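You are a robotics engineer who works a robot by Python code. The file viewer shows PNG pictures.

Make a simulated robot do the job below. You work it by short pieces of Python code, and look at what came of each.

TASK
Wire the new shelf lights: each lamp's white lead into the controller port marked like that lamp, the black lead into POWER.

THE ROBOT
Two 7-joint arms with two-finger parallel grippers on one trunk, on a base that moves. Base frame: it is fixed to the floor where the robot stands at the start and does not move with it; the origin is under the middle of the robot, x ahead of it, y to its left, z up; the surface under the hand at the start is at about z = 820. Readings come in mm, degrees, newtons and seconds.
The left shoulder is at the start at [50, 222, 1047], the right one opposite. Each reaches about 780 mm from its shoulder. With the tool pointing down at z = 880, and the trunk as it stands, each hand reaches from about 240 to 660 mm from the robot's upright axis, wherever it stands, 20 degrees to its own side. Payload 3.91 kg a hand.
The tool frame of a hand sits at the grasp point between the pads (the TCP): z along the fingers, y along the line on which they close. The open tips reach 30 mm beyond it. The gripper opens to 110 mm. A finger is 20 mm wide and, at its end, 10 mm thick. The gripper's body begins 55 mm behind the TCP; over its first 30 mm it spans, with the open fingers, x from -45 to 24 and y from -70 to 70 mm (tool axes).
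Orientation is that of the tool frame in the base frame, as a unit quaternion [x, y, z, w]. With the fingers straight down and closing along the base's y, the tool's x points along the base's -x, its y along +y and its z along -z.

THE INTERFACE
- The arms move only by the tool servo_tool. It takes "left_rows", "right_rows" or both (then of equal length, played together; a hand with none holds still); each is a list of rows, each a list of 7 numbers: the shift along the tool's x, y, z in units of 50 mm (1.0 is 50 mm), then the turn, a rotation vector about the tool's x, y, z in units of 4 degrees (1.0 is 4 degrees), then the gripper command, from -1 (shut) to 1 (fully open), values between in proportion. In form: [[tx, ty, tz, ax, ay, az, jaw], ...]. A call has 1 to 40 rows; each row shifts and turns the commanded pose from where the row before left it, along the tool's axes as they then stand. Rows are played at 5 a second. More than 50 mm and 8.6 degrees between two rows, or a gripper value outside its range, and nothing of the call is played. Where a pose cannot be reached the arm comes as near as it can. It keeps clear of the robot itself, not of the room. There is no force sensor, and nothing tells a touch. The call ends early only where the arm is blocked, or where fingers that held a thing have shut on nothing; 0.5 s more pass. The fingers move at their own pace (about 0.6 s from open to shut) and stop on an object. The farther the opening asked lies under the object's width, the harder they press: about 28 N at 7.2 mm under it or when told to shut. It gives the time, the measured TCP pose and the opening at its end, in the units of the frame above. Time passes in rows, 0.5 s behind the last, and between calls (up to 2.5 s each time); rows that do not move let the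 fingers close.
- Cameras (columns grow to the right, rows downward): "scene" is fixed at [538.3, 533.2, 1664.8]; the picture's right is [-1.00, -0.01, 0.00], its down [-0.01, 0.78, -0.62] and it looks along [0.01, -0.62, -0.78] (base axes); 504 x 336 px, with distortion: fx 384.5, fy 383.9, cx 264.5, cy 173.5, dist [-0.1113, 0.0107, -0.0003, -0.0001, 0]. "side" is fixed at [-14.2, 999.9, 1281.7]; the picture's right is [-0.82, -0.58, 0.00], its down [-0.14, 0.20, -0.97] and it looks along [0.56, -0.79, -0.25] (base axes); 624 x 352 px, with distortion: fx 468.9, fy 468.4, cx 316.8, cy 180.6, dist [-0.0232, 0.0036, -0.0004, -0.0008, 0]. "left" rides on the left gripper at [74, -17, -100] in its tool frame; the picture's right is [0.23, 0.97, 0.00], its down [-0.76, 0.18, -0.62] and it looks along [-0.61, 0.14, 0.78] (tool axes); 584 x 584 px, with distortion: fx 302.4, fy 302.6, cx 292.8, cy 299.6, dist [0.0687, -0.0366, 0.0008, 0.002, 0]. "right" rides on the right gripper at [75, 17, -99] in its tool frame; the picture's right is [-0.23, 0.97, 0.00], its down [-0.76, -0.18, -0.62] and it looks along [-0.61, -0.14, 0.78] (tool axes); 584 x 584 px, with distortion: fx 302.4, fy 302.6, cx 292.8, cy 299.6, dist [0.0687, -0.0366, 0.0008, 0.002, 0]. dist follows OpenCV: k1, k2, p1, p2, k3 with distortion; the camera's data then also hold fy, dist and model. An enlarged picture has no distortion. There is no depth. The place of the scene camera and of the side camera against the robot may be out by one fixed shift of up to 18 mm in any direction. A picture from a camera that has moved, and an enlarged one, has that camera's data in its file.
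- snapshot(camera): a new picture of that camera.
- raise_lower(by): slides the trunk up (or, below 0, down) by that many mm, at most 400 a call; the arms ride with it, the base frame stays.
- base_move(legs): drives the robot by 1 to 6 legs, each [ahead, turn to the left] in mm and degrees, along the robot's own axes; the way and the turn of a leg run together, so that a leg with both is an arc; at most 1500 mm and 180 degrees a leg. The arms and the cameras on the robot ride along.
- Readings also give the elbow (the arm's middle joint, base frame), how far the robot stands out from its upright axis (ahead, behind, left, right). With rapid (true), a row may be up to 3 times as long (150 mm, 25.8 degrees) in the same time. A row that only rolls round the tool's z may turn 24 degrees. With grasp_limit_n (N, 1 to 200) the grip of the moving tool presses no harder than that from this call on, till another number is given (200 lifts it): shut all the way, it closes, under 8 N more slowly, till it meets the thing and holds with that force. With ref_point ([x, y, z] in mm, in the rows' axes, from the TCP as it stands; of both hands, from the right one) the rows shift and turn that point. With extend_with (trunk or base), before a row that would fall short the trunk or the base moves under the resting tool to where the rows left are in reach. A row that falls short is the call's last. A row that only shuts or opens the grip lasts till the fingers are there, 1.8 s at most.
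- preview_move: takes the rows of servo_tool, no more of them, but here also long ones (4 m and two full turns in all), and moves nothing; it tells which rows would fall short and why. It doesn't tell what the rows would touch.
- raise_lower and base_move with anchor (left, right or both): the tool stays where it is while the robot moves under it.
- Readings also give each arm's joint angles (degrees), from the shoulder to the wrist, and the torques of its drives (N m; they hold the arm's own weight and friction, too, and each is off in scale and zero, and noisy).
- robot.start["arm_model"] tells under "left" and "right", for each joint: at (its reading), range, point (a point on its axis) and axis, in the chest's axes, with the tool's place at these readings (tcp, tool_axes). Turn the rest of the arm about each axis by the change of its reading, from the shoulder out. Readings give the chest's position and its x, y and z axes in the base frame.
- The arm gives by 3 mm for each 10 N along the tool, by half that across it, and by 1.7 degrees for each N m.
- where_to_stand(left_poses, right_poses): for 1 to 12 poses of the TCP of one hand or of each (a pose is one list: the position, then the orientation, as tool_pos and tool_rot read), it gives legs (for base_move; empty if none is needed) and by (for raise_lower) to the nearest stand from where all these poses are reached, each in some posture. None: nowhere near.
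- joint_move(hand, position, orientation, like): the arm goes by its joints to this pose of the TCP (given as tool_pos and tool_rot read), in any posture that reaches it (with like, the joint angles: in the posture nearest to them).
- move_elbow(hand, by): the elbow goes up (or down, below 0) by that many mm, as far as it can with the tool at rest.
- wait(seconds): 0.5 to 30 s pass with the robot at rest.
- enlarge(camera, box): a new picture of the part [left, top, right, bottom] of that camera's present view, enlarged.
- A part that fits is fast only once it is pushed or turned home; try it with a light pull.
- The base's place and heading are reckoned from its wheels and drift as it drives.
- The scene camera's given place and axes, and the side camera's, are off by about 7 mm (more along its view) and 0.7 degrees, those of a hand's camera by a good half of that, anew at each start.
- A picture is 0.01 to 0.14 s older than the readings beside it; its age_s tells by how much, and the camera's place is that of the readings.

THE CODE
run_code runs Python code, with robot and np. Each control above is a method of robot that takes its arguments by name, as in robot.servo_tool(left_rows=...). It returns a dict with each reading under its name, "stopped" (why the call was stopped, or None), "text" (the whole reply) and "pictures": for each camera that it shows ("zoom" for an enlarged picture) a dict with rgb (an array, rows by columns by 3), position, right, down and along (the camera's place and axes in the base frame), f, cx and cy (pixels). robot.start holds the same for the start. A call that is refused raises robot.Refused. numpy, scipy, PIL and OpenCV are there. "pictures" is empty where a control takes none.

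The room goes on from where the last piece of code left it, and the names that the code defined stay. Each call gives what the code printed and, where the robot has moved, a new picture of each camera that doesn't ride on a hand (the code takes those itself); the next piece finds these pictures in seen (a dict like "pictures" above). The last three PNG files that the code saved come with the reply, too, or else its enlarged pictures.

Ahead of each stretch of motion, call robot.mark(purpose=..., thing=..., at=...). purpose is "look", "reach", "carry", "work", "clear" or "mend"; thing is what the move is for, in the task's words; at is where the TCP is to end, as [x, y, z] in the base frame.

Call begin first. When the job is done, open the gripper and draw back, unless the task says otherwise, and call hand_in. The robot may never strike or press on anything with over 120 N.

Request:
begin()

```text
The code runs in /workdir/runs/start0.
t: 0.0
left_tool_pos: [263.8, 93.9, 1066.9]
left_tool_rot: [0.0, 1.0, 0.0, 0.001]
left_width: 110.2
left_joint angles: [108.9, 29.8, -62.3, 120.2, -54.8, 111.2, -78.7]
left_joint torques: [6.54, 0.0, 6.1, -3.36, 0.0, 0.06, 0.03]
left_elbow: [297.3, 354.2, 1144.0]
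right_tool_pos: [480.7, -226.7, 1179.7]
right_tool_rot: [0.0, 1.0, 0.0, 0.0]
right_width: 110.2
right_joint angles: [144.6, -20.3, 132.1, 55.3, 40.3, 106.8, 157.0]
right_joint torques: [12.84, 2.12, -1.95, -4.78, -0.11, 0.05, 0.1]
right_elbow: [225.6, -134.2, 1273.1]
trunk travel left (down, up): [-289.0, 193.0]
robot x, y, heading: [-0.8, 0.7, -0.1]
stands out: [525.0, 293.0, 423.0, 297.0]
chest position: [0.9, -0.4, 1046.9]
chest axes: [[1.0, 0.0, 0.0], [0.0, 1.0, 0.0], [0.0, 0.0, 1.0]]
at 0 s; pictures: scene, side
```

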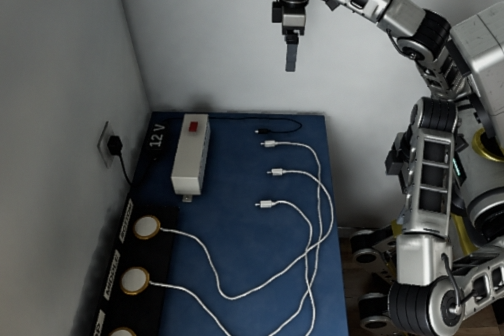

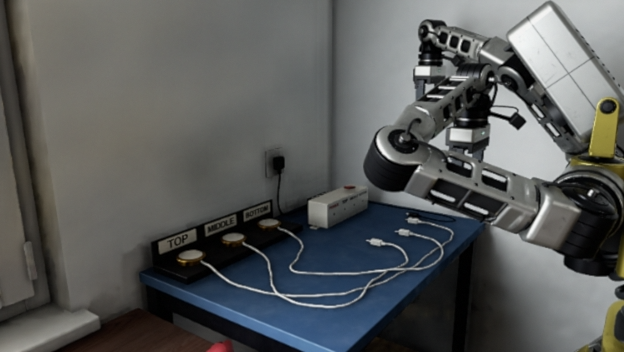

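```python
from PIL import Image
import cv2, json
print(robot.start.keys())
print(json.dumps(robot.start['arm_model'], default=str)[:3000])
def save(p,name):
    Image.fromarray(np.asarray(p['rgb']).astype(np.uint8)).save(name)
r=robot.snapshot(camera='right'); save(r['pictures']['right'],'r0.png'); R0=r['pictures']['right']
print({k:v for k,v in R0.items() if k!='rgb'})
r=robot.snapshot(camera='left'); save(r['pictures']['left'],'l0.png'); L0=r['pictures']['left']
r=robot.enlarge(camera='side',box=[290,170,390,245]); save(r['pictures']['zoom'],'z0.png')
print({k:v for k,v in r['pictures']['zoom'].items() if k!='rgb'}, r['pictures']['zoom']['rgb'].shape)
```

```text
dict_keys(['stopped', 'text', 't', 'left_tool_pos', 'left_tool_rot', 'left_width', 'left_joint angles', 'left_joint torques', 'left_elbow', 'right_tool_pos', 'right_tool_rot', 'right_width', 'right_joint angles', 'right_joint torques', 'right_elbow', 'trunk travel left (down, up)', 'robot x, y, heading', 'stands out', 'chest position', 'chest axes', 'pictures', 'arm_model'])
{"left": {"at": [108.93, 29.84, -62.27, 120.2, -54.83, 111.22, -78.65], "range": [[-66.0, 170.0], [-23.0, 147.0], [-147.0, 147.0], [2.0, 144.0], [-164.0, 164.0], [-115.0, 115.0], [-172.0, 172.0]], "point": [[50.0, 157.8, 0.0], [50.0, 222.2, 0.0], [123.3, 266.7, 25.1], [299.5, 355.0, 95.4], [299.5, 271.6, 139.5], [263.6, 92.6, 210.5], [263.6, 92.6, 155.5]], "axis": [[0.0, -1.0, 0.0], [-0.3245, 0.0, 0.9459], [-0.8205, -0.4976, -0.2815], [0.5062, -0.4036, -0.7621], [0.1831, 0.9139, -0.3623], [0.9805, -0.1966, -0.0004], [0.0005, 0.0004, 1.0]], "slides": [false, false, false, false, false, false, false], "tcp": [263.5, 92.6, 20.5], "tool_axes": [[-1.0, -0.0001, 0.0005], [-0.0001, 1.0, -0.0004], [-0.0005, -0.0004, -1.0]]}, "right": {"at": [144.61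, -20.34, 132.12, 55.31, 40.33, 106.76, 157.0], "range": [[-66.0, 170.0], [-23.0, 147.0], [-147.0, 147.0], [2.0, 144.0], [-164.0, 164.0], [-115.0, 115.0], [-172.0, 172.0]], "point": [[50.0, -157.8, 0.0], [50.0, -222.2, 0.0], [98.5, -191.2, 68.2], [225.5, -132.7, 223.9], [307.8, -153.5, 265.1], [480.4, -226.7, 321.6], [480.4, -226.7, 266.6]], "axis": [[0.0, -1.0, 0.0], [0.8152, 0.0, -0.5792], [0.5431, 0.3477, 0.7643], [0.4696, 0.6289, -0.6197], [0.8815, -0.3739, 0.2885], [0.3905, 0.9206, 0.0], [0.0001, -0.0001, -1.0]], "slides": [false, false, false, false, false, false, false], "tcp": [480.4, -226.8, 131.6], "tool_axes": [[-1.0, -0.0002, -0.0001], [-0.0002, 1.0, -0.0001], [0.0001, -0.0001, -1.0]]}}
{'position': array([ 407.4, -210.2, 1276. ]), 'right': array([0.227 , 0.9739, 0.0018]), 'down': array([ 0.7623, -0.1788,  0.6221]), 'along': array([ 0.6062, -0.1399, -0.7829]), 'f': 302.4, 'cx': 292.8, 'cy': 299.6, 'fy': 302.6, 'dist': array([ 0.0687, -0.0366,  0.0008,  0.002 ,  0.    ]), 'model': 'radial', 'age_s': 0.102}
{'position': array([ -14.2,  999.9, 1281.7]), 'right': array([-0.816 , -0.5781,  0.    ]), 'down': array([-0.1423,  0.2008, -0.9692]), 'along': array([ 0.5603, -0.7909, -0.2462]), 'f': 2182.6, 'cx': 203.7, 'cy': 49.4, 'age_s': 0.119} (350, 624, 3)
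at 0 s; pictures: r0.png, l0.png, z0.png
```

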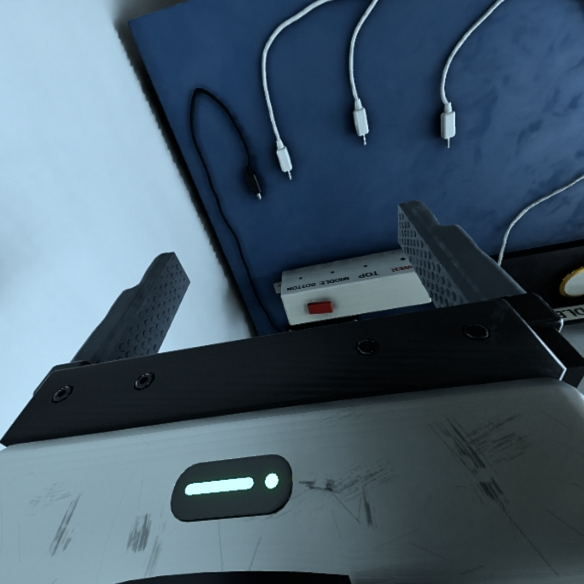

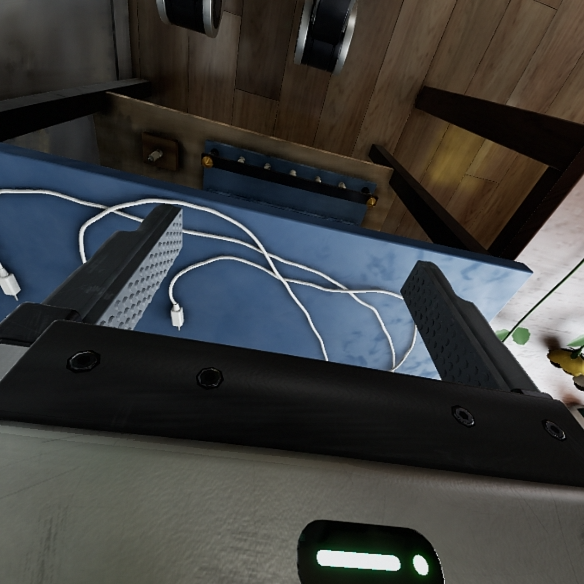

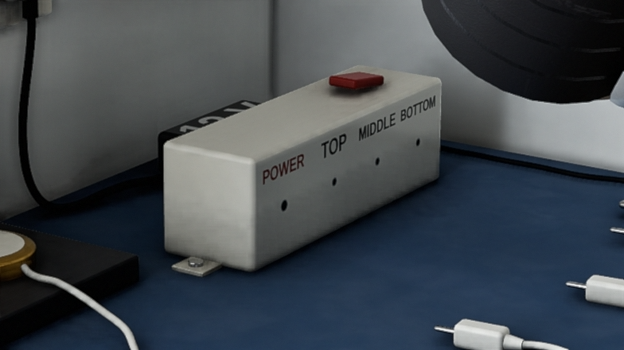

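```python
def zoom(cam,box,name):
    r=robot.enlarge(camera=cam,box=box); p=r['pictures']['zoom']; save(p,name); return p
Z1=zoom('side',[140,190,310,290],'z1.png')
Z2=zoom('side',[270,205,470,320],'z2.png')
Z3=zoom('scene',[120,180,354,336],'z3.png')
```

```text
at 0 s; pictures: z1.png, z2.png, z3.png
```

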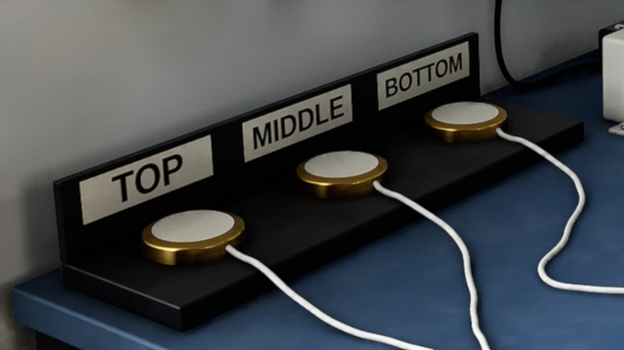

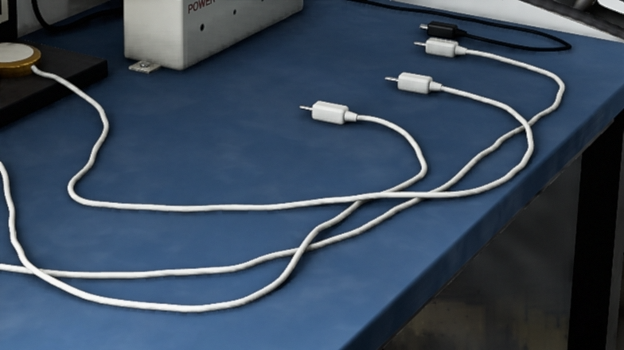

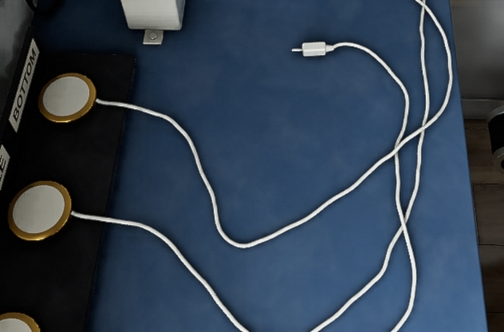

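```python
a=zoom('side',[250,275,310,309],'za.png')
b=zoom('side',[345,260,425,305],'zb.png')
c=zoom('scene',[270,235,345,305],'zc.png')
d=zoom('left',[220,220,420,420],'zd.png')
e=zoom('left',[60,160,200,300],'ze.png')
f=zoom('scene',[285,160,345,220],'zf.png')
def mont(ps,name):
    ims=[np.asarray(p['rgb']).astype(np.uint8) for p in ps]
    h=max(i.shape[0] for i in ims)
    ims=[np.pad(i,((0,h-i.shape[0]),(0,4),(0,0))) for i in ims]
    Image.fromarray(np.hstack(ims)).save(name)
mont([a,b],'m1.png');mont([c,f],'m2.png');mont([d,e],'m3.png')
```

```text
at 0 s; pictures: m1.png, m2.png, m3.png
```

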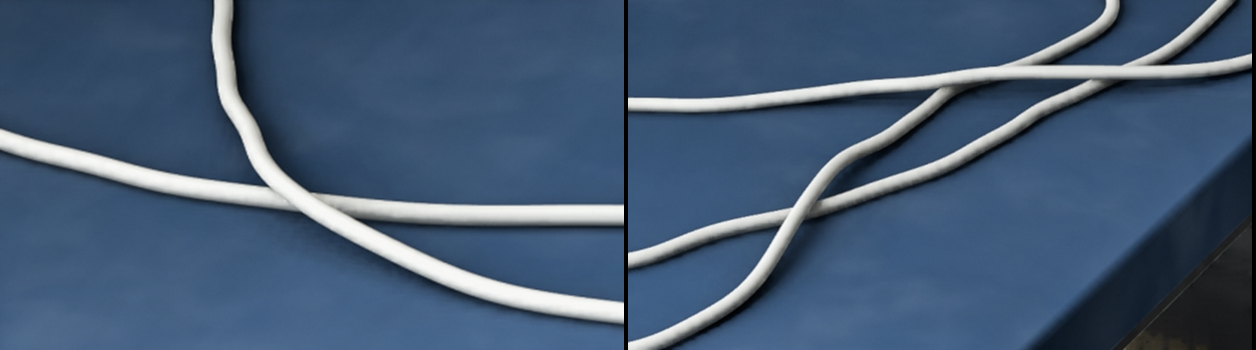

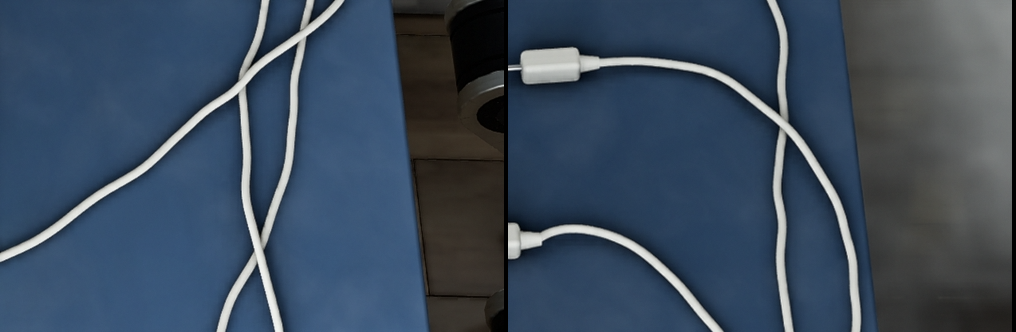

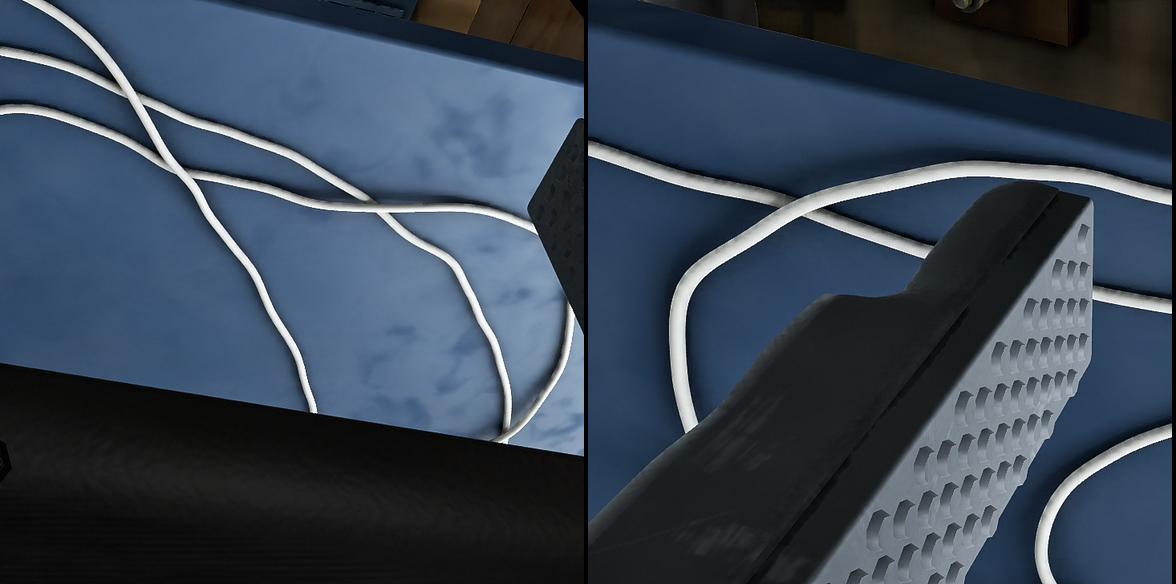

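```python
Rp=zoom('right',[230,95,350,215],'a.png')
Rp2=zoom('right',[345,60,465,180],'b.png')
Rc=zoom('right',[270,205,440,375],'c.png')
Sp=zoom('scene',[235,115,310,165],'d.png')
Sp2=zoom('scene',[235,160,310,210],'e.png')
Sc=zoom('scene',[120,105,270,205],'f.png')
Dp=zoom('side',[355,200,445,251],'g.png')
Dc=zoom('side',[295,182,380,230],'h.png')
mont([Rp,Rp2,Rc],'m1.png');mont([Sp,Sp2,Sc],'m2.png');mont([Dp,Dc],'m3.png')
for p in (Rp,Rp2,Rc,Sp,Sp2,Sc,Dp,Dc): print({k:v for k,v in p.items() if k!='rgb'},p['rgb'].shape)
```

```text
{'position': array([ 407.4, -210.2, 1276. ]), 'right': array([0.227 , 0.9739, 0.0018]), 'down': array([ 0.7623, -0.1788,  0.6221]), 'along': array([ 0.6062, -0.1399, -0.7829]), 'f': 1482.5, 'cx': 306.0, 'cy': 988.2, 'age_s': 0.102} (584, 584, 3)
{'position': array([ 407.4, -210.2, 1276. ]), 'right': array([0.227 , 0.9739, 0.0018]), 'down': array([ 0.7623, -0.1788,  0.6221]), 'along': array([ 0.6062, -0.1399, -0.7829]), 'f': 1505.7, 'cx': -251.1, 'cy': 1162.7, 'age_s': 0.102} (584, 584, 3)
{'position': array([ 407.4, -210.2, 1276. ]), 'right': array([0.227 , 0.9739, 0.0018]), 'down': array([ 0.7623, -0.1788,  0.6221]), 'along': array([ 0.6062, -0.1399, -0.7829]), 'f': 1045.3, 'cx': 81.1, 'cy': 324.7, 'age_s': 0.102} (584, 584, 3)
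{'position': array([ 538.3,  533.2, 1664.8]), 'right': array([-0.9999, -0.0142,  0.    ]), 'down': array([-0.0111,  0.7815, -0.6238]), 'along': array([ 0.0088, -0.6237, -0.7816]), 'f': 2535.6, 'cx': 198.6, 'cy': 387.9, 'age_s': 0.102} (332, 504, 3)
{'position': array([ 538.3,  533.2, 1664.8]), 'right': array([-0.9999, -0.0142,  0.    ]), 'down': array([-0.0111,  0.7815, -0.6238]), 'along': array([ 0.0088, -0.6237, -0.7816]), 'f': 2540.3, 'cx': 198.9, 'cy': 89.7, 'age_s': 0.102} (332, 504, 3)
{'position': array([ 538.3,  533.2, 1664.8]), 'right': array([-0.9999, -0.0142,  0.    ]), 'down': array([-0.0111,  0.7815, -0.6238]), 'along': array([ 0.0088, -0.6237, -0.7816]), 'f': 1249.6, 'cx': 482.4, 'cy': 227.3, 'age_s': 0.102} (332, 504, 3)
{'position': array([ -14.2,  999.9, 1281.7]), 'right': array([-0.816 , -0.5781,  0.    ]), 'down': array([-0.1423,  0.2008, -0.9692]), 'along': array([ 0.5603, -0.7909, -0.2462]), 'f': 3202.6, 'cx': -257.7, 'cy': -132.9, 'age_s': 0.119} (350, 624, 3)
{'position': array([ -14.2,  999.9, 1281.7]), 'right': array([-0.816 , -0.5781,  0.    ]), 'down': array([-0.1423,  0.2008, -0.9692]), 'along': array([ 0.5603, -0.7909, -0.2462]), 'f': 3414.6, 'cx': 160.9, 'cy': -10.4, 'age_s': 0.119} (350, 624, 3)
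at 0 s; pictures: m1.png, m2.png, m3.png
```

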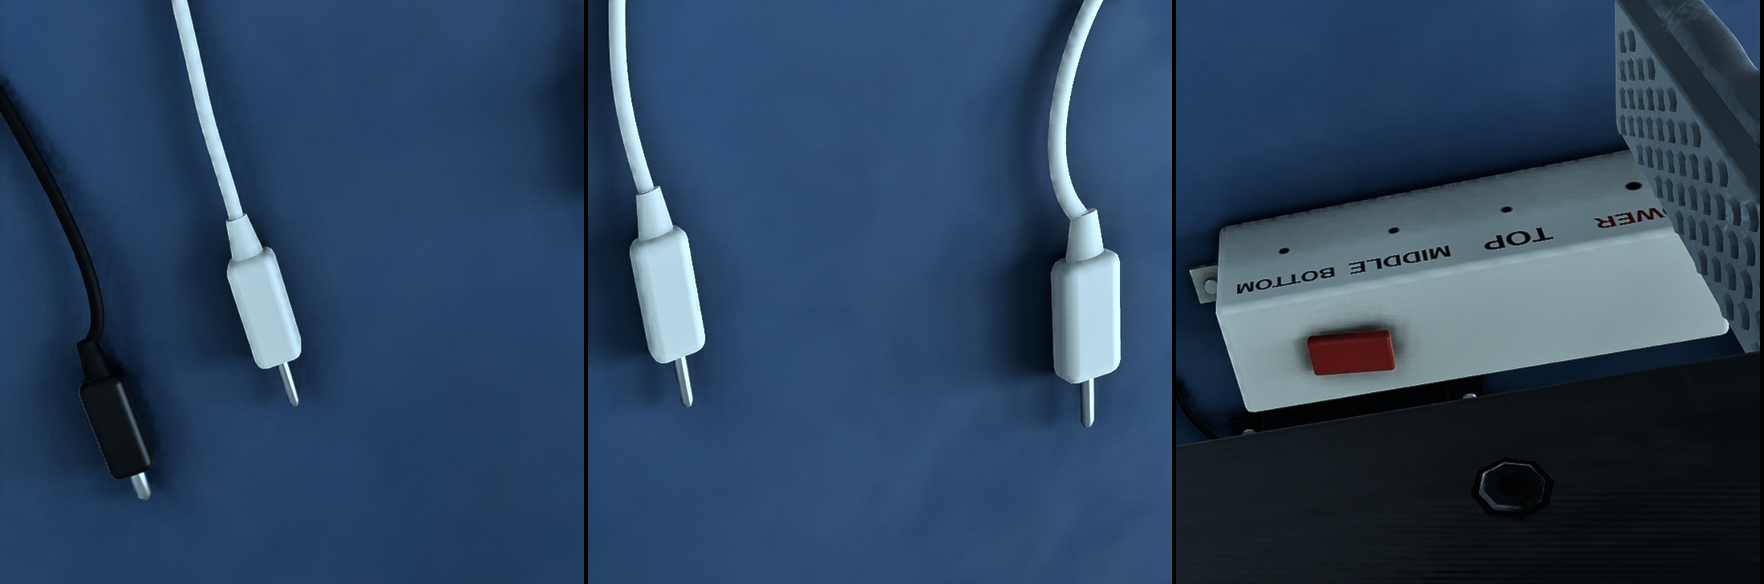

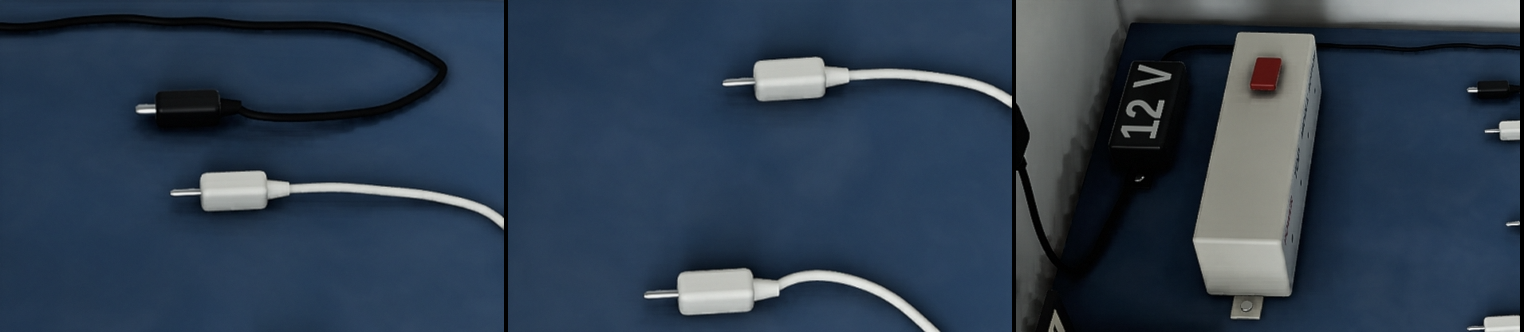

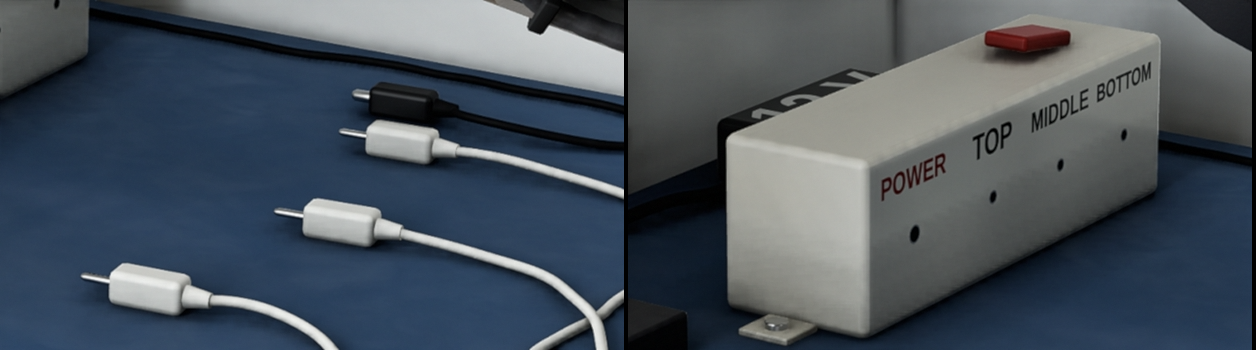

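```python
from scipy.spatial.transform import Rotation as Rot
np.set_printoptions(precision=2,suppress=True,linewidth=160)
def ray(p,u,v):
    if 'dist' in p and p.get('dist') is not None:
        K=np.array([[p['f'],0,p['cx']],[0,p.get('fy',p['f']),p['cy']],[0,0,1]])
        x,y=cv2.undistortPoints(np.array([[[u,v]]],float),K,np.array(p['dist'])).ravel()
    else: x,y=(u-p['cx'])/p['f'],(v-p['cy'])/p['f']
    d=x*np.array(p['right'])+y*np.array(p['down'])+np.array(p['along'])
    return np.array(p['position']),d/np.linalg.norm(d)
def tri(*obs):
    A=np.zeros((3,3));b=np.zeros(3);rs=[ray(*o) for o in obs]
    for o,d in rs:
        M=np.eye(3)-np.outer(d,d);A+=M;b+=M@o
    X=np.linalg.solve(A,b)
    return X,[round(float(np.linalg.norm(np.cross(X-o,d))),1) for o,d in rs]
def onz(p,u,v,z):
    o,d=ray(p,u,v);return o+d*(z-o[2])/d[2]
def proj(p,X):
    v=np.array(X)-p['position'];z=v@p['along']
    return np.array([p['cx']+p['f']*(v@p['right'])/z,p['cy']+p['f']*(v@p['down'])/z])
OBS={
'Ktip':[(Rp,145,498),(Sp,136,109),(Dp,353,95)],
'Ctip':[(Rp,296,405),(Sp,171,193),(Dp,339,131)],
'Btip':[(Rp2,689-588,406),(Sp2,723-508,83),(Dp,275,211)],
'Atip':[(Rp2,1088-588,427),(Sp2,645-508,295),(Dp,81,277)],
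'Kend':[(Rp,90,342),(Sp,241,107),(Dp,459,108)],
'Cend':[(Rp,236,217),(Sp,290,188),(Dp,459,151)],
'Bend':[(Rp2,648-588,190),(Sp2,849-508,75),(Dp,403,233)],
'Aend':[(Rp2,1084-588,212),(Sp2,779-508,288),(Dp,211,299)],
'PW':[(Rc,1633.5-1176,186),(Dc,914.5-628,233.5)],
'PT':[(Rc,1506.5-1176,209.5),(Dc,993-628,197)],
'PM':[(Rc,1393.5-1176,230.5),(Dc,1060.5-628,164.5)],
'PB':[(Rc,1284-1176,250.5),(Dc,1124-628,134.5)],
'screw':[(Sc,1246-1016,306),(Dc,776-628,321)],
}
for k,o in OBS.items():
    print(k,*tri(*o), onz(*o[0],827))
```

```text
Ktip [ 568.5  -301.49  819.  ] [9.5, 11.8, 3.4] [ 557.02 -294.91  827.  ]
Ctip [ 550.93 -248.34  820.13] [9.0, 11.7, 3.6] [ 540.57 -243.46  827.  ]
Btip [ 529.74 -140.15  820.54] [8.3, 11.7, 4.4] [ 520.64 -137.34  827.  ]
Atip [560.05 -31.99 819.99] [7.9, 11.3, 4.7] [550.86 -31.06 827.  ]
Kend [ 518.93 -302.74  821.72] [8.7, 12.0, 4.6] [ 509.97 -297.02  827.  ]
Cend [ 496.85 -252.59  820.69] [8.5, 11.6, 4.1] [ 488.12 -247.88  827.  ]
Bend [ 476.06 -145.98  820.85] [7.9, 11.5, 4.7] [ 468.3  -143.17  827.  ]
Aend [506.32 -36.9  821.03] [7.7, 11.4, 4.7] [498.18 -35.83 827.  ]
PW [698.2  -94.01 848.82] [0.8, 0.8] [712.06 -88.44 827.  ]
PT [ 698.06 -153.51  848.56] [1.0, 1.0] [ 711.48 -151.02  827.  ]
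PM [ 697.86 -208.15  848.74] [1.3, 1.3] [ 711.   -208.44  827.  ]
PB [ 697.61 -262.61  848.7 ] [1.7, 1.7] [ 710.31 -265.66  827.  ]
screw [754.71 -68.32 806.59] [4.8, 4.8] [752.69 -50.19 827.  ]
at 0 s; pictures: none, as the robot has not moved
```

```python
S0=robot.start['pictures']['scene'];D0=robot.start['pictures']['side']
for u,v in [(128,22),(180,150),(248,330)]: print('edge R',onz(R0,u,v,818))
for u,v in [(152,111),(325,114),(345,335)]: print('edge S',onz(S0,u,v,818))
print('wheel',onz(S0,352,245,80),onz(S0,360,312,80))
W=zoom('scene',[130,40,340,180],'w.png')
W2=zoom('right',[60,0,300,240],'w2.png')
W3=zoom('side',[380,0,624,200],'w3.png')
def Rtool(tilt,yaw=0,roll=0):
    return Rot.from_euler('z',yaw,degrees=True)*Rot.from_euler('x',roll,degrees=True)*Rot.from_euler('y',-tilt,degrees=True)*Rot.from_quat([0,1,0,0])
print(Rtool(20).as_matrix())
for tilt in (0,10,15,20,25,30):
    R=Rtool(tilt);ps=[]
    for y in (-94,-153,-208,-262):
        c=np.array([690,y,850])-R.apply([0,0,22]);ps.append([*map(float,c),*map(float,R.as_quat())])
    r=robot.where_to_stand(right_poses=ps);print(tilt,r['text'])
```

```text
edge R [ 340.53 -380.66  818.  ]
edge R [ 471.73 -383.36  818.  ]
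edge R [ 819.81 -402.05  818.  ]
edge S [ 921.14 -400.33  818.  ]
edge S [ 355.6  -391.94  818.  ]
edge S [368.4  300.11 818.  ]
wheel [ 144.96 -312.89   80.  ] [147.81   2.34  80.  ]
[[-0.94  0.    0.34]
 [ 0.    1.    0.  ]
 [-0.34  0.   -0.94]]
0 legs: [[0.0, -90.0], [75.0, 0.0], [0.0, 150.0]]
by: 0.0
10 legs: [[0.0, 60.0]]
by: 0.0
15 legs: [[0.0, 60.0]]
by: 0.0
20 legs: [[0.0, 30.0]]
by: 0.0
25 legs: [[0.0, 30.0]]
by: 0.0
30 legs: [[0.0, 30.0]]
by: 0.0
at 0 s; pictures: scene, side, w.png, w2.png, w3.png
```

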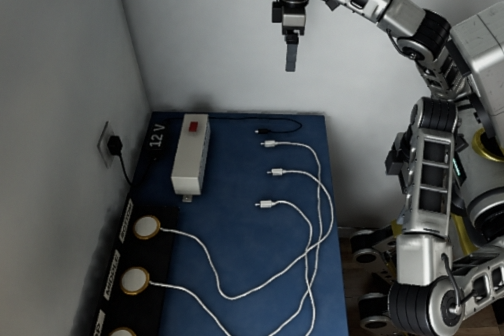

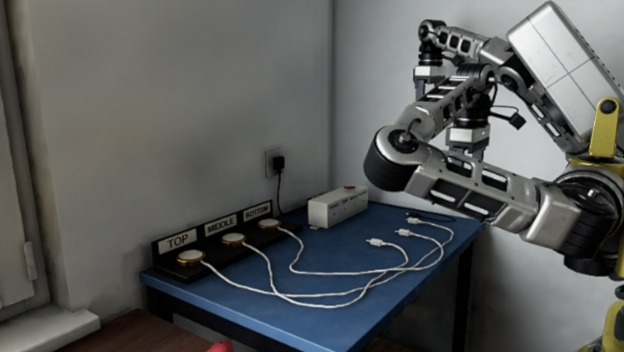

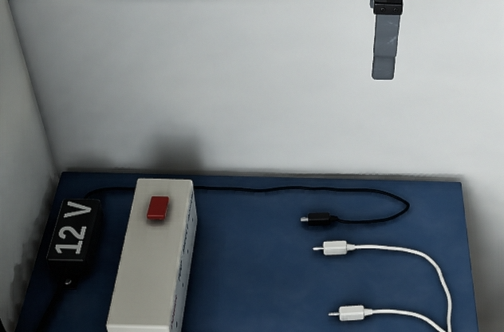

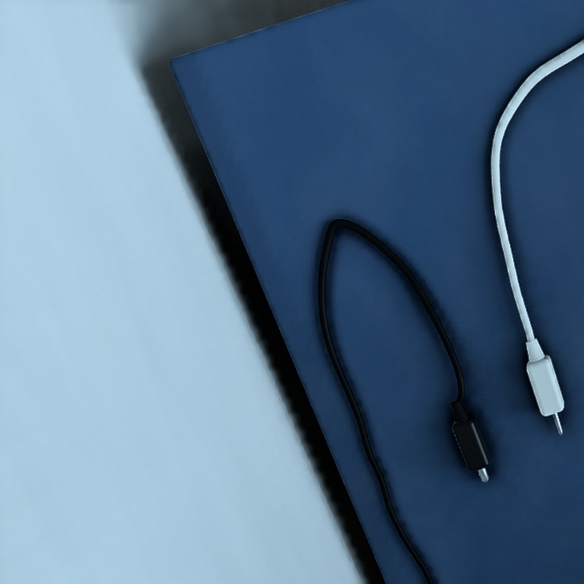

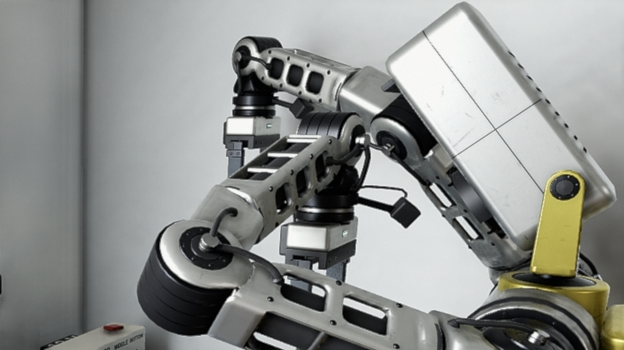

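```python
print('wheel fronts',onz(L0,190,28,90),onz(L0,322,70,90))
print('table edge',onz(L0,0,150,818),onz(L0,530,272,818))
print('legs', onz(L0,140,90,0),onz(L0,420,98,0))
print('shelf', [onz(L0,250,128,z) for z in (0,100,200,300)])
def mkrows(p0,R0_,poses,jaws):
    rows=[];p=np.array(p0,float);R=R0_
    for (q,Q),j in zip(poses,jaws):
        t=R.inv().apply(np.array(q)-p)/50; a=(R.inv()*Q).as_rotvec(degrees=True)/4
        rows.append([*map(float,t),*map(float,a),float(j)]);p=np.array(q,float);R=Q
    return rows
p0=np.array(robot.start['right_tool_pos']);Rd=Rtool(0)
rows=mkrows(p0,Rd,[([420,-35,850],Rd),([572,-208,872],Rd),([390,-143,850],Rd),([572,-262,872],Rd),([433,-301,850],Rd),([575,-94,872],Rd)],[1]*6)
r=robot.preview_move(right_rows=rows);print(r)
a=zoom('scene',[330,130,504,336],'a.png')
a=zoom('left',[100,0,500,400],'b.png')
a=zoom('scene',[250,0,340,80],'c.png')
```

```text
wheel fronts [ 204.76 -199.04   90.  ] [209.61 161.54  90.  ]
table edge [ 336.47 -204.2   818.  ] [342.75 434.58 818.  ]
legs [ 389.19 -370.57    0.  ] [210.43 491.     0.  ]
shelf [array([411.26, -22.32,   0.  ]), array([392.31, -14.06, 100.  ]), array([373.36,  -5.79, 200.  ]), array([354.41,   2.48, 300.  ])]
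{'stopped': None, 'text': "right hand would fall short: row 1, 2, 3, 4, 5, 6 (row 1: the arm would meet the robot's body; short by 348.0 mm and 0.0 degrees; another posture of the arm reaches the last pose; with extend_with the robot looks for a place from which the rows are in reach)", 'right hand would fall short': "row 1, 2, 3, 4, 5, 6 (row 1: the arm would meet the robot's body; short by 348.0 mm and 0.0 degrees; another posture of the arm reaches the last pose; with extend_with the robot looks for a place from which the rows are in reach)", 'pictures': {}}
at 0 s; pictures: scene, side, a.png, b.png, c.png
```

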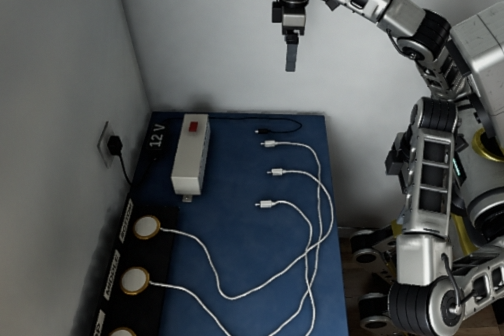

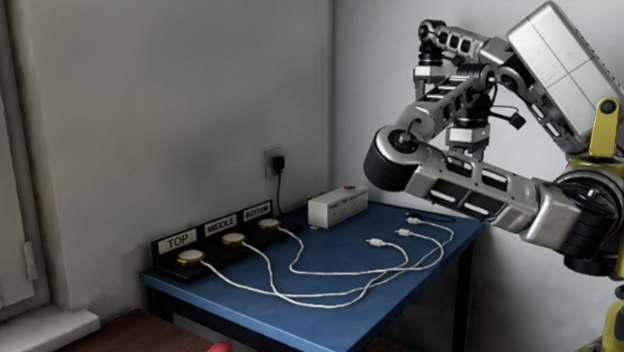

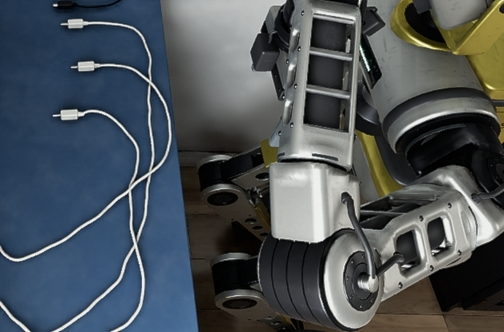

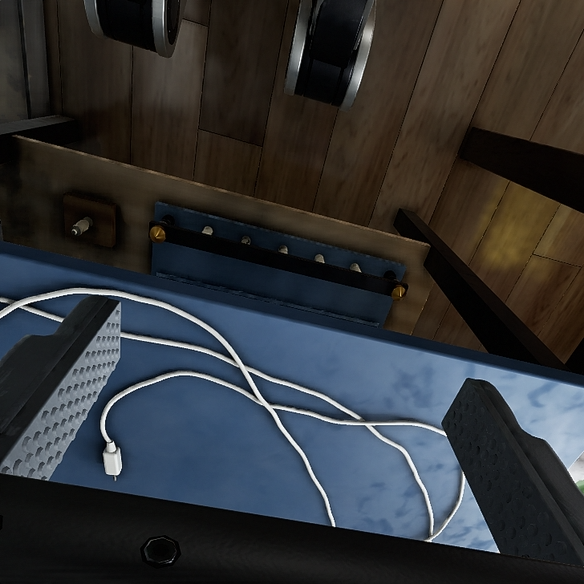

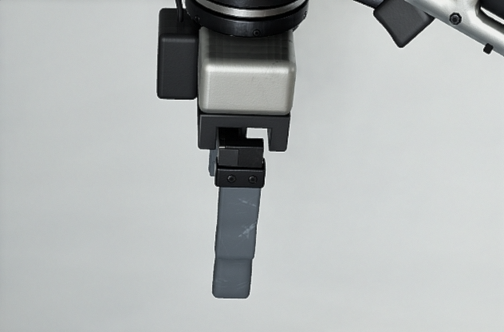

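```python
AM=robot.start['arm_model']['right']
def fk(q,chest=np.array([0,0,1047.])):
    T=np.eye(4);pts=[];axs=[]
    for i in range(7):
        a=np.array(AM['axis'][i]);a=a/np.linalg.norm(a);p=np.array(AM['point'][i])
        pts.append(T[:3,:3]@p+T[:3,3]+chest);axs.append(T[:3,:3]@a)
        R=Rot.from_rotvec(a*np.radians(q[i]-AM['at'][i])).as_matrix()
        M=np.eye(4);M[:3,:3]=R;M[:3,3]=p-R@p;T=T@M
    tcp=T[:3,:3]@np.array(AM['tcp'])+T[:3,3]+chest
    R=T[:3,:3]@np.array(AM['tool_axes']).T
    return tcp,Rot.from_matrix(R),np.array(pts),np.array(axs)
def dik(q,P,Q,chest,n=40):
    q=np.array(q,float);p0,R0_,_,_=fk(q,chest)
    for s in np.linspace(0,1,n)[1:]:
        Pt=p0+(np.array(P)-p0)*s;Qt=Rot.from_rotvec((Q*R0_.inv()).as_rotvec()*s)*R0_
        for it in range(3):
            p,R,pts,axs=fk(q,chest)
            J=np.vstack([np.cross(axs,p-pts).T/1000,axs.T])
            e=np.r_[(Pt-p)/1000,(Qt*R.inv()).as_rotvec()]
            q+=np.degrees(np.linalg.pinv(J)@e)
    return q
q=np.array(AM['at']);ch=np.array([100,0,1047.])
for P in ([530,-35,850],[683,-208,872],[500,-143,850],[683,-262,872],[522,-250,850],[683,-153,872],[543,-301,850],[683,-94,872]):
    q=dik(q,P,Rd,ch);print(P,q,fk(q,ch)[2][3])
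def pv(P,R=Rd):
    rows=mkrows(p0,Rd,[(p,R) for p in P],[1]*len(P))
    print(robot.preview_move(right_rows=rows)['text'])
rest=[[430,-35,850],[583,-208,872],[400,-143,850],[583,-262,872],[422,-250,850],[583,-153,872],[443,-301,850],[583,-94,872]]
pv([[480,-226,1000]]+rest)
pv([[520,-200,950]]+rest)
pv([[520,-226,900],[520,-35,900]]+rest)
```

```text
[530, -35, 850] [136.09 -60.5  154.52  95.42  69.72  67.15 161.45] [ 269.86   32.51 1145.47]
[683, -208, 872] [111.44 -21.94 136.07  57.16  51.26  72.56 159.25] [ 417.   -123.91 1136.39]
[500, -143, 850] [138.01 -50.82 154.31 112.45  69.72  59.62 140.47] [ 293.7     2.94 1179.69]
[683, -262, 872] [110.68 -16.14 134.33  56.55  50.66  72.54 153.88] [ 426.07 -153.24 1136.29]
[522, -250, 850] [129.99 -32.   144.84 108.91  62.41  54.29 128.7 ] [ 358.52  -74.31 1200.59]
[683, -153, 872] [111.36 -26.95 137.38  55.11  51.69  73.45 165.76] [ 408.11  -99.43 1132.13]
[543, -301, 850] [125.9  -22.91 140.46 101.69  58.04  54.62 126.78] [ 385.1  -118.13 1198.12]
[683, -94, 872] [110.06 -31.01 138.23  49.57  51.54  75.34 174.04] [ 401.12  -80.32 1122.84]
right hand would fall short: row 1, 2, 3, 4, 5, 6, 7, 8, 9 (row 1: the arm would meet the robot's body; short by 98.0 mm and 0.0 degrees; another posture of the arm reaches the last pose; with extend_with the robot looks for a place from which the rows are in reach)
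right hand would fall short: row 1, 2, 3, 4, 5, 6, 7, 8, 9 (row 1: the arm would meet the robot's body; short by 151.0 mm and 0.0 degrees; another posture of the arm reaches the last pose; with extend_with the robot looks for a place from which the rows are in reach)
right hand would fall short: row 1, 2, 3, 4, 5, 6, 7, 8, 9, 10 (row 1: the arm would meet the robot's body; short by 183.0 mm and 0.0 degrees; another posture of the arm reaches the last pose; with extend_with the robot looks for a place from which the rows are in reach)
at 0 s; pictures: scene, side
```

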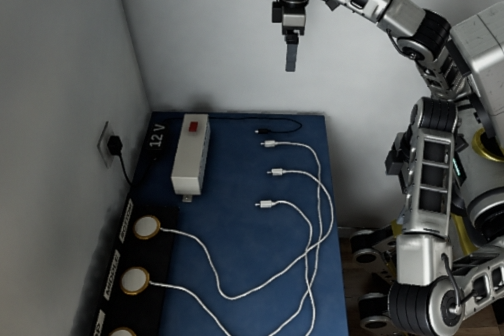

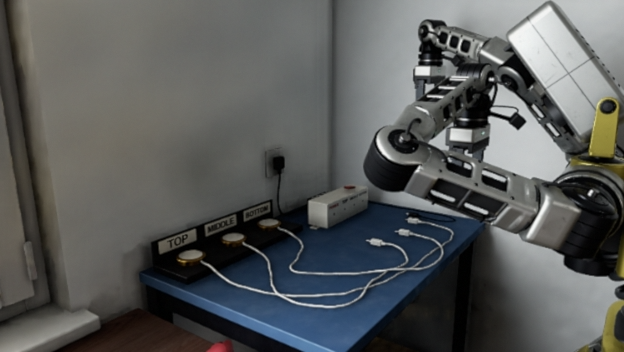

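```python
from scipy.optimize import least_squares
def ik_ey(P,Q,ey,q0,chest):
    def f(q):
        p,R,pts,_=fk(q,chest)
        return np.r_[p-P,(Q*R.inv()).as_rotvec()*300,(pts[3][1]-ey)*.3]
    s=least_squares(f,q0);return s.x
seq=([530,-35,850],[683,-208,872],[500,-143,850],[683,-262,872],[522,-250,850],[683,-153,872],[543,-301,850],[683,-94,872])
for ey in (-180,-220,-260):
    q=ik_ey(np.array([530,-35,930]),Rd,ey,np.array([130,10,90,90,0,70,130.]),ch)
    print('ey',ey,q,fk(q,ch)[2][3])
    qa=np.array(AM['at'])
    for s in (.25,.5,.75):
        a=fk(qa+(q-qa)*s,ch);print('   way',a[0],a[2][3])
    for P in seq:
        q=dik(q,P,Rd,ch,n=15);print(P,q,fk(q,ch)[2][3])
```

```text
ey -180 [144.41  -6.22 210.31  93.65 -15.75  53.32 218.  ] [ 335.62 -180.   1276.57]
   way [ 591.33 -222.55 1090.93] [ 331.11 -145.27 1271.1 ]
   way [ 585.21 -187.33 1012.4 ] [ 334.66 -156.88 1271.89]
   way [ 565.55 -123.53  955.66] [ 336.13 -168.2  1273.67]
[530, -35, 850] [135.46 -10.09 206.68  95.41 -17.78  41.76 219.5 ] [ 367.16 -161.31 1242.13]
[683, -208, 872] [118.05   8.17 199.06  57.15 -22.9   64.53 192.44] [ 419.68 -258.09 1169.18]
[500, -143, 850] [141.94   2.82 197.74 112.44 -23.9   33.69 212.74] [ 348.44 -230.82 1269.46]
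[683, -262, 872] [118.08  13.81 197.61  56.54 -24.35  65.08 187.19] [ 415.21 -287.42 1166.79]
[522, -250, 850] [141.72  17.05 187.59 108.9  -30.75  37.32 200.71] [ 342.28 -306.99 1258.61]
[683, -153, 872] [116.94   2.34 201.3   55.1  -22.03  65.37 197.56] [ 423.78 -227.15 1165.15]
[543, -301, 850] [139.85  23.61 185.11 101.69 -32.84  41.92 193.94] [ 341.5  -339.81 1243.05]
[683, -94, 872] [114.56  -4.5  203.26  49.56 -20.83  67.84 202.24] [ 426.91 -191.04 1153.26]
ey -220 [138.61   2.03 219.91  93.65 -31.8   57.53 229.56] [ 358.47 -220.   1260.25]
   way [ 585.7  -231.25 1075.83] [ 338.46 -154.96 1268.14]
   way [ 574.06 -198.72  990.5 ] [ 348.23 -176.3  1265.04]
   way [ 556.   -132.08  937.63] [ 354.85 -197.64 1262.35]
[530, -35, 850] [130.51  -1.86 215.21  95.41 -35.68  46.23 232.21] [ 386.49 -201.07 1227.47]
[683, -208, 872] [115.29  13.9  211.5   57.15 -37.2   67.81 198.63] [ 420.73 -283.6  1155.97]
[500, -143, 850] [137.98  12.67 205.74 112.44 -43.14  39.77 227.98] [ 359.02 -279.05 1251.99]
[683, -262, 872] [115.49  19.42 210.01  56.54 -38.24  68.37 193.07] [ 413.77 -311.76 1153.51]
[522, -250, 850] [139.11  28.09 197.07 108.9  -49.04  44.83 214.32] [ 338.1  -357.22 1234.97]
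[683, -153, 872] [114.06   7.84 213.72  55.1  -36.48  68.5  203.63] [ 427.35 -251.86 1152.54]
[543, -301, 850] [137.57  34.51 195.63 101.68 -50.21  49.53 205.89] [ 331.7  -386.41 1217.17]
[683, -94, 872] [111.73   0.48 215.86  49.56 -35.41  70.64 207.82] [ 432.52 -213.06 1142.06]
ey -260 [129.93  10.33 232.5   93.65 -48.22  65.49 240.3 ] [ 384.51 -260.   1227.32]
   way [ 577.22 -235.14 1055.73] [ 348.33 -164.52 1262.13]
   way [ 556.38 -202.22  963.24] [ 365.79 -195.5  1251.12]
   way [ 539.83 -133.67  915.83] [ 377.84 -226.89 1239.38]
[530, -35, 850] [122.47   7.34 227.15  95.41 -54.14  55.16 243.73] [ 407.9  -245.73 1194.9 ]
[683, -208, 872] [110.76  19.32 225.86  57.14 -51.97  72.85 204.04] [ 421.95 -307.17 1135.11]
[500, -143, 850] [129.56  25.28 219.03 112.44 -62.1   52.05 240.95] [ 371.51 -337.95 1209.71]
[683, -262, 872] [111.19  24.69 224.23  56.54 -52.39  73.23 198.15] [ 412.69 -333.9  1133.36]
[522, -250, 850] [131.62  41.49 212.45 108.9  -66.06  57.68 224.74] [ 333.16 -411.33 1187.08]
[683, -153, 872] [109.7   12.85 227.45  55.09 -51.02  73.22 208.84] [ 430.78 -274.07 1133.07]
[543, -301, 850] [130.51  46.79 211.65 101.68 -66.13  61.28 214.71] [ 321.77 -431.94 1171.28]
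[683, -94, 872] [107.68   4.88 229.29  49.56 -49.98  74.83 212.57] [ 437.68 -232.49 1124.92]
at 0 s; pictures: none, as the robot has not moved
```

```python
print('wall/floor',onz(S0,342,227,0),onz(S0,342,236,0),onz(L0,132,50,0))
rng=np.array(AM['range'])
def ik_q3(P,Q,q3,q0,chest):
    def f(q):
        p,R,pts,_=fk(q,chest)
        return np.r_[p-P,(Q*R.inv()).as_rotvec()*300,(q[2]-q3)]
    s=least_squares(f,q0);return s.x,s.cost
for h in (30,38,45):
    H=Rot.from_euler('z',h,degrees=True);c0=np.array([0,0,1047.])
    print('heading',h)
    q=np.array(AM['at'])
    for P in seq:
        Pl=H.inv().apply(P);Ql=H.inv()*Rd
        q=dik(q,Pl,Ql,c0,n=15)
        q2,c=ik_q3(Pl,Ql,138,q,c0)
        print(P,q.round(0),H.apply(fk(q,c0)[2][3]).round(0),'|',q2.round(0),round(c,2))
```

```text
wall/floor [ 163.45 -456.91    0.  ] [ 168.92 -405.38    0.  ] [ 293.76 -386.      0.  ]
heading 30
[530, -35, 850] [124. -26. 138. 102.  61.  57. 155.] [ 299.   51. 1189.] | [124. -26. 138. 102.  61.  57. 155.] 0.0
[683, -208, 872] [111.  12. 125.  59.  50.  72. 153.] [ 428.  -97. 1141.] | [118.  17. 138.  59.  33.  66. 160.] 0.0
[500, -143, 850] [129. -14. 135. 115.  61.  49. 135.] [ 328.    2. 1221.] | [132. -11. 138. 115.  56.  46. 138.] 0.0
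[683, -262, 872] [111.  18. 123.  55.  49.  72. 149.] [ 437. -131. 1137.] | [118.  24. 138.  55.  29.  67. 157.] 0.0
[522, -250, 850] [128.   3. 126. 108.  55.  49. 125.] [ 379.  -75. 1220.] | [142.  16. 138. 108.  25.  36. 147.] 0.0
[683, -153, 872] [111.   6. 126.  59.  51.  72. 159.] [ 419.  -67. 1141.] | [116.  10. 138.  59.  36.  67. 164.] 0.0
[543, -301, 850] [126.  12. 122.  99.  52.  52. 124.] [ 400. -114. 1207.] | [146.  28. 138.  99.   7.  39. 155.] 0.0
[683, -94, 872] [110.   0. 127.  57.  51.  73. 166.] [ 409.  -40. 1136.] | [114.   4. 138.  57.  39.  69. 170.] 0.0
heading 38
[530, -35, 850] [126. -18. 135. 110.  62.  53. 150.] [ 316.   67. 1204.] | [129. -16. 138. 110.  58.  50. 153.] 0.0
[683, -208, 872] [115.  18. 120.  67.  50.  68. 148.] [ 445.  -75. 1156.] | [127.  27. 138.  67.  22.  60. 161.] 0.0
[500, -143, 850] [131.  -6. 129. 121.  61.  46. 130.] [ 350.    9. 1235.] | [142.   5. 138. 121.  41.  34. 145.] 0.0
[683, -262, 872] [116.  26. 118.  63.  49.  69. 143.] [ 454. -111. 1151.] | [130.  35. 138.  63.  16.  61. 159.] 0.0
[522, -250, 850] [131.  12. 119. 112.  55.  47. 120.] [ 400.  -70. 1230.] | [178.  45. 135. 112. -46.  42. 200.] 4.9
[683, -153, 872] [115.  12. 122.  68.  51.  68. 153.] [ 434.  -42. 1157.] | [124.  20. 138.  68.  28.  60. 163.] 0.0
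[543, -301, 850] [130.  20. 115. 102.  52.  50. 119.] [ 420. -108. 1215.] | [178.  48. 130. 102. -40.  44. 187.] 37.02
[683, -94, 872] [113.   6. 124.  67.  52.  69. 159.] [ 422.  -12. 1153.] | [121.  12. 138.  67.  34.  62. 167.] 0.0
heading 45
[530, -35, 850] [128. -11. 131. 115.  62.  50. 146.] [ 333.   78. 1218.] | [134.  -5. 138. 115.  51.  42. 153.] 0.0
[683, -208, 872] [119.  25. 116.  72.  49.  66. 143.] [ 459.  -59. 1166.] | [141.  40. 138.  72.   3.  55. 168.] 0.0
[500, -143, 850] [134.   3. 123. 124.  60.  42. 125.] [ 370.   12. 1246.] | [168.  32. 138. 124. -31.  28. 204.] 0.0
[683, -262, 872] [120.  33. 114.  67.  48.  67. 139.] [ 467.  -97. 1160.] | [150.  49. 138.  67. -10.  58. 170.] 0.0
[522, -250, 850] [135.  20. 111. 114.  54.  45. 115.] [ 416.  -66. 1236.] | [177.  39. 120. 113. -30.  35. 184.] 165.35
[683, -153, 872] [118.  19. 118.  74.  51.  66. 148.] [ 447.  -25. 1168.] | [134.  30. 138.  74.  15.  55. 167.] 0.0
[543, -301, 850] [134.  28. 107. 104.  51.  49. 115.] [ 435. -103. 1220.] | [177.  42. 115. 103. -23.  39. 172.] 284.63
[683, -94, 872] [116.  12. 121.  74.  52.  66. 155.] [ 433.    8. 1166.] | [129.  22. 138.  74.  25.  57. 168.] 0.0
at 0 s; pictures: none, as the robot has not moved
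```

```python
F0a=zoom('right',[110,235,210,335],'f0a.png');F0b=zoom('right',[380,190,480,290],'f0b.png')
R0c1=zoom('right',[270,225,370,325],'t.png');R0c2=zoom('right',[340,220,440,320],'t.png')
LOG=[]
def show(r):
    global last
    last=r;LOG.append(r)
    print('stopped',r['stopped'],'t',r['t'])
    for k in ('right_tool_pos','right_tool_rot','right_width','right_joint angles','right_joint torques','right_elbow','robot x, y, heading','chest position'):
        print(' ',k,r.get(k))
robot.mark(purpose='reach',thing="MIDDLE lamp's white lead",at=[514,135,1180])
r=robot.base_move(legs=[[0,40]]);show(r);print(r['text'])
def snap(name='r.png'):
    r=robot.snapshot(camera='right');p=r['pictures']['right'];save(p,name);return p
R1=snap()
import os
for f in ('f0a.png','f0b.png','t.png'): os.remove(f)
mont([F0a,F0b],'m1.png')
```

```text
stopped None t 3.4
  right_tool_pos [510.4, 144.9, 1178.8]
  right_tool_rot [-0.351, 0.936, -0.001, 0.0]
  right_width 110.2
  right_joint angles [148.9, -15.8, 145.4, 55.5, 29.9, 103.0, 162.3]
  right_joint torques [12.08, 2.17, -1.28, -5.52, -0.05, 0.1, 0.13]
  right_elbow [263.9, 24.5, 1289.3]
  robot x, y, heading [-0.5, -1.6, 41.2]
  chest position [0.9, -0.3, 1047.3]
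t: 3.4
left_tool_pos: [137.8, 242.4, 1067.1]
left_tool_rot: [-0.351, 0.936, 0.0, -0.001]
left_width: 110.2
left_joint angles: [108.8, 29.8, -62.3, 120.3, -54.9, 111.2, -78.6]
left_joint torques: [6.66, -0.29, 5.99, -3.56, 0.04, 0.05, 0.04]
left_elbow: [-9.0, 462.6, 1143.0]
right_tool_pos: [510.4, 144.9, 1178.8]
right_tool_rot: [-0.351, 0.936, -0.001, 0.0]
right_width: 110.2
right_joint angles: [148.9, -15.8, 145.4, 55.5, 29.9, 103.0, 162.3]
right_joint torques: [12.08, 2.17, -1.28, -5.52, -0.05, 0.1, 0.13]
right_elbow: [263.9, 24.5, 1289.3]
trunk travel left (down, up): [-289.0, 193.0]
robot x, y, heading: [-0.5, -1.6, 41.2]
stands out: [525.0, 293.0, 423.0, 296.0]
chest position: [0.9, -0.3, 1047.3]
chest axes: [[0.7542, 0.6566, 0.0], [-0.6566, 0.7542, 0.0], [0.0, 0.0001, 1.0]]
at 3 s; pictures: scene, side, r.png, m1.png
```

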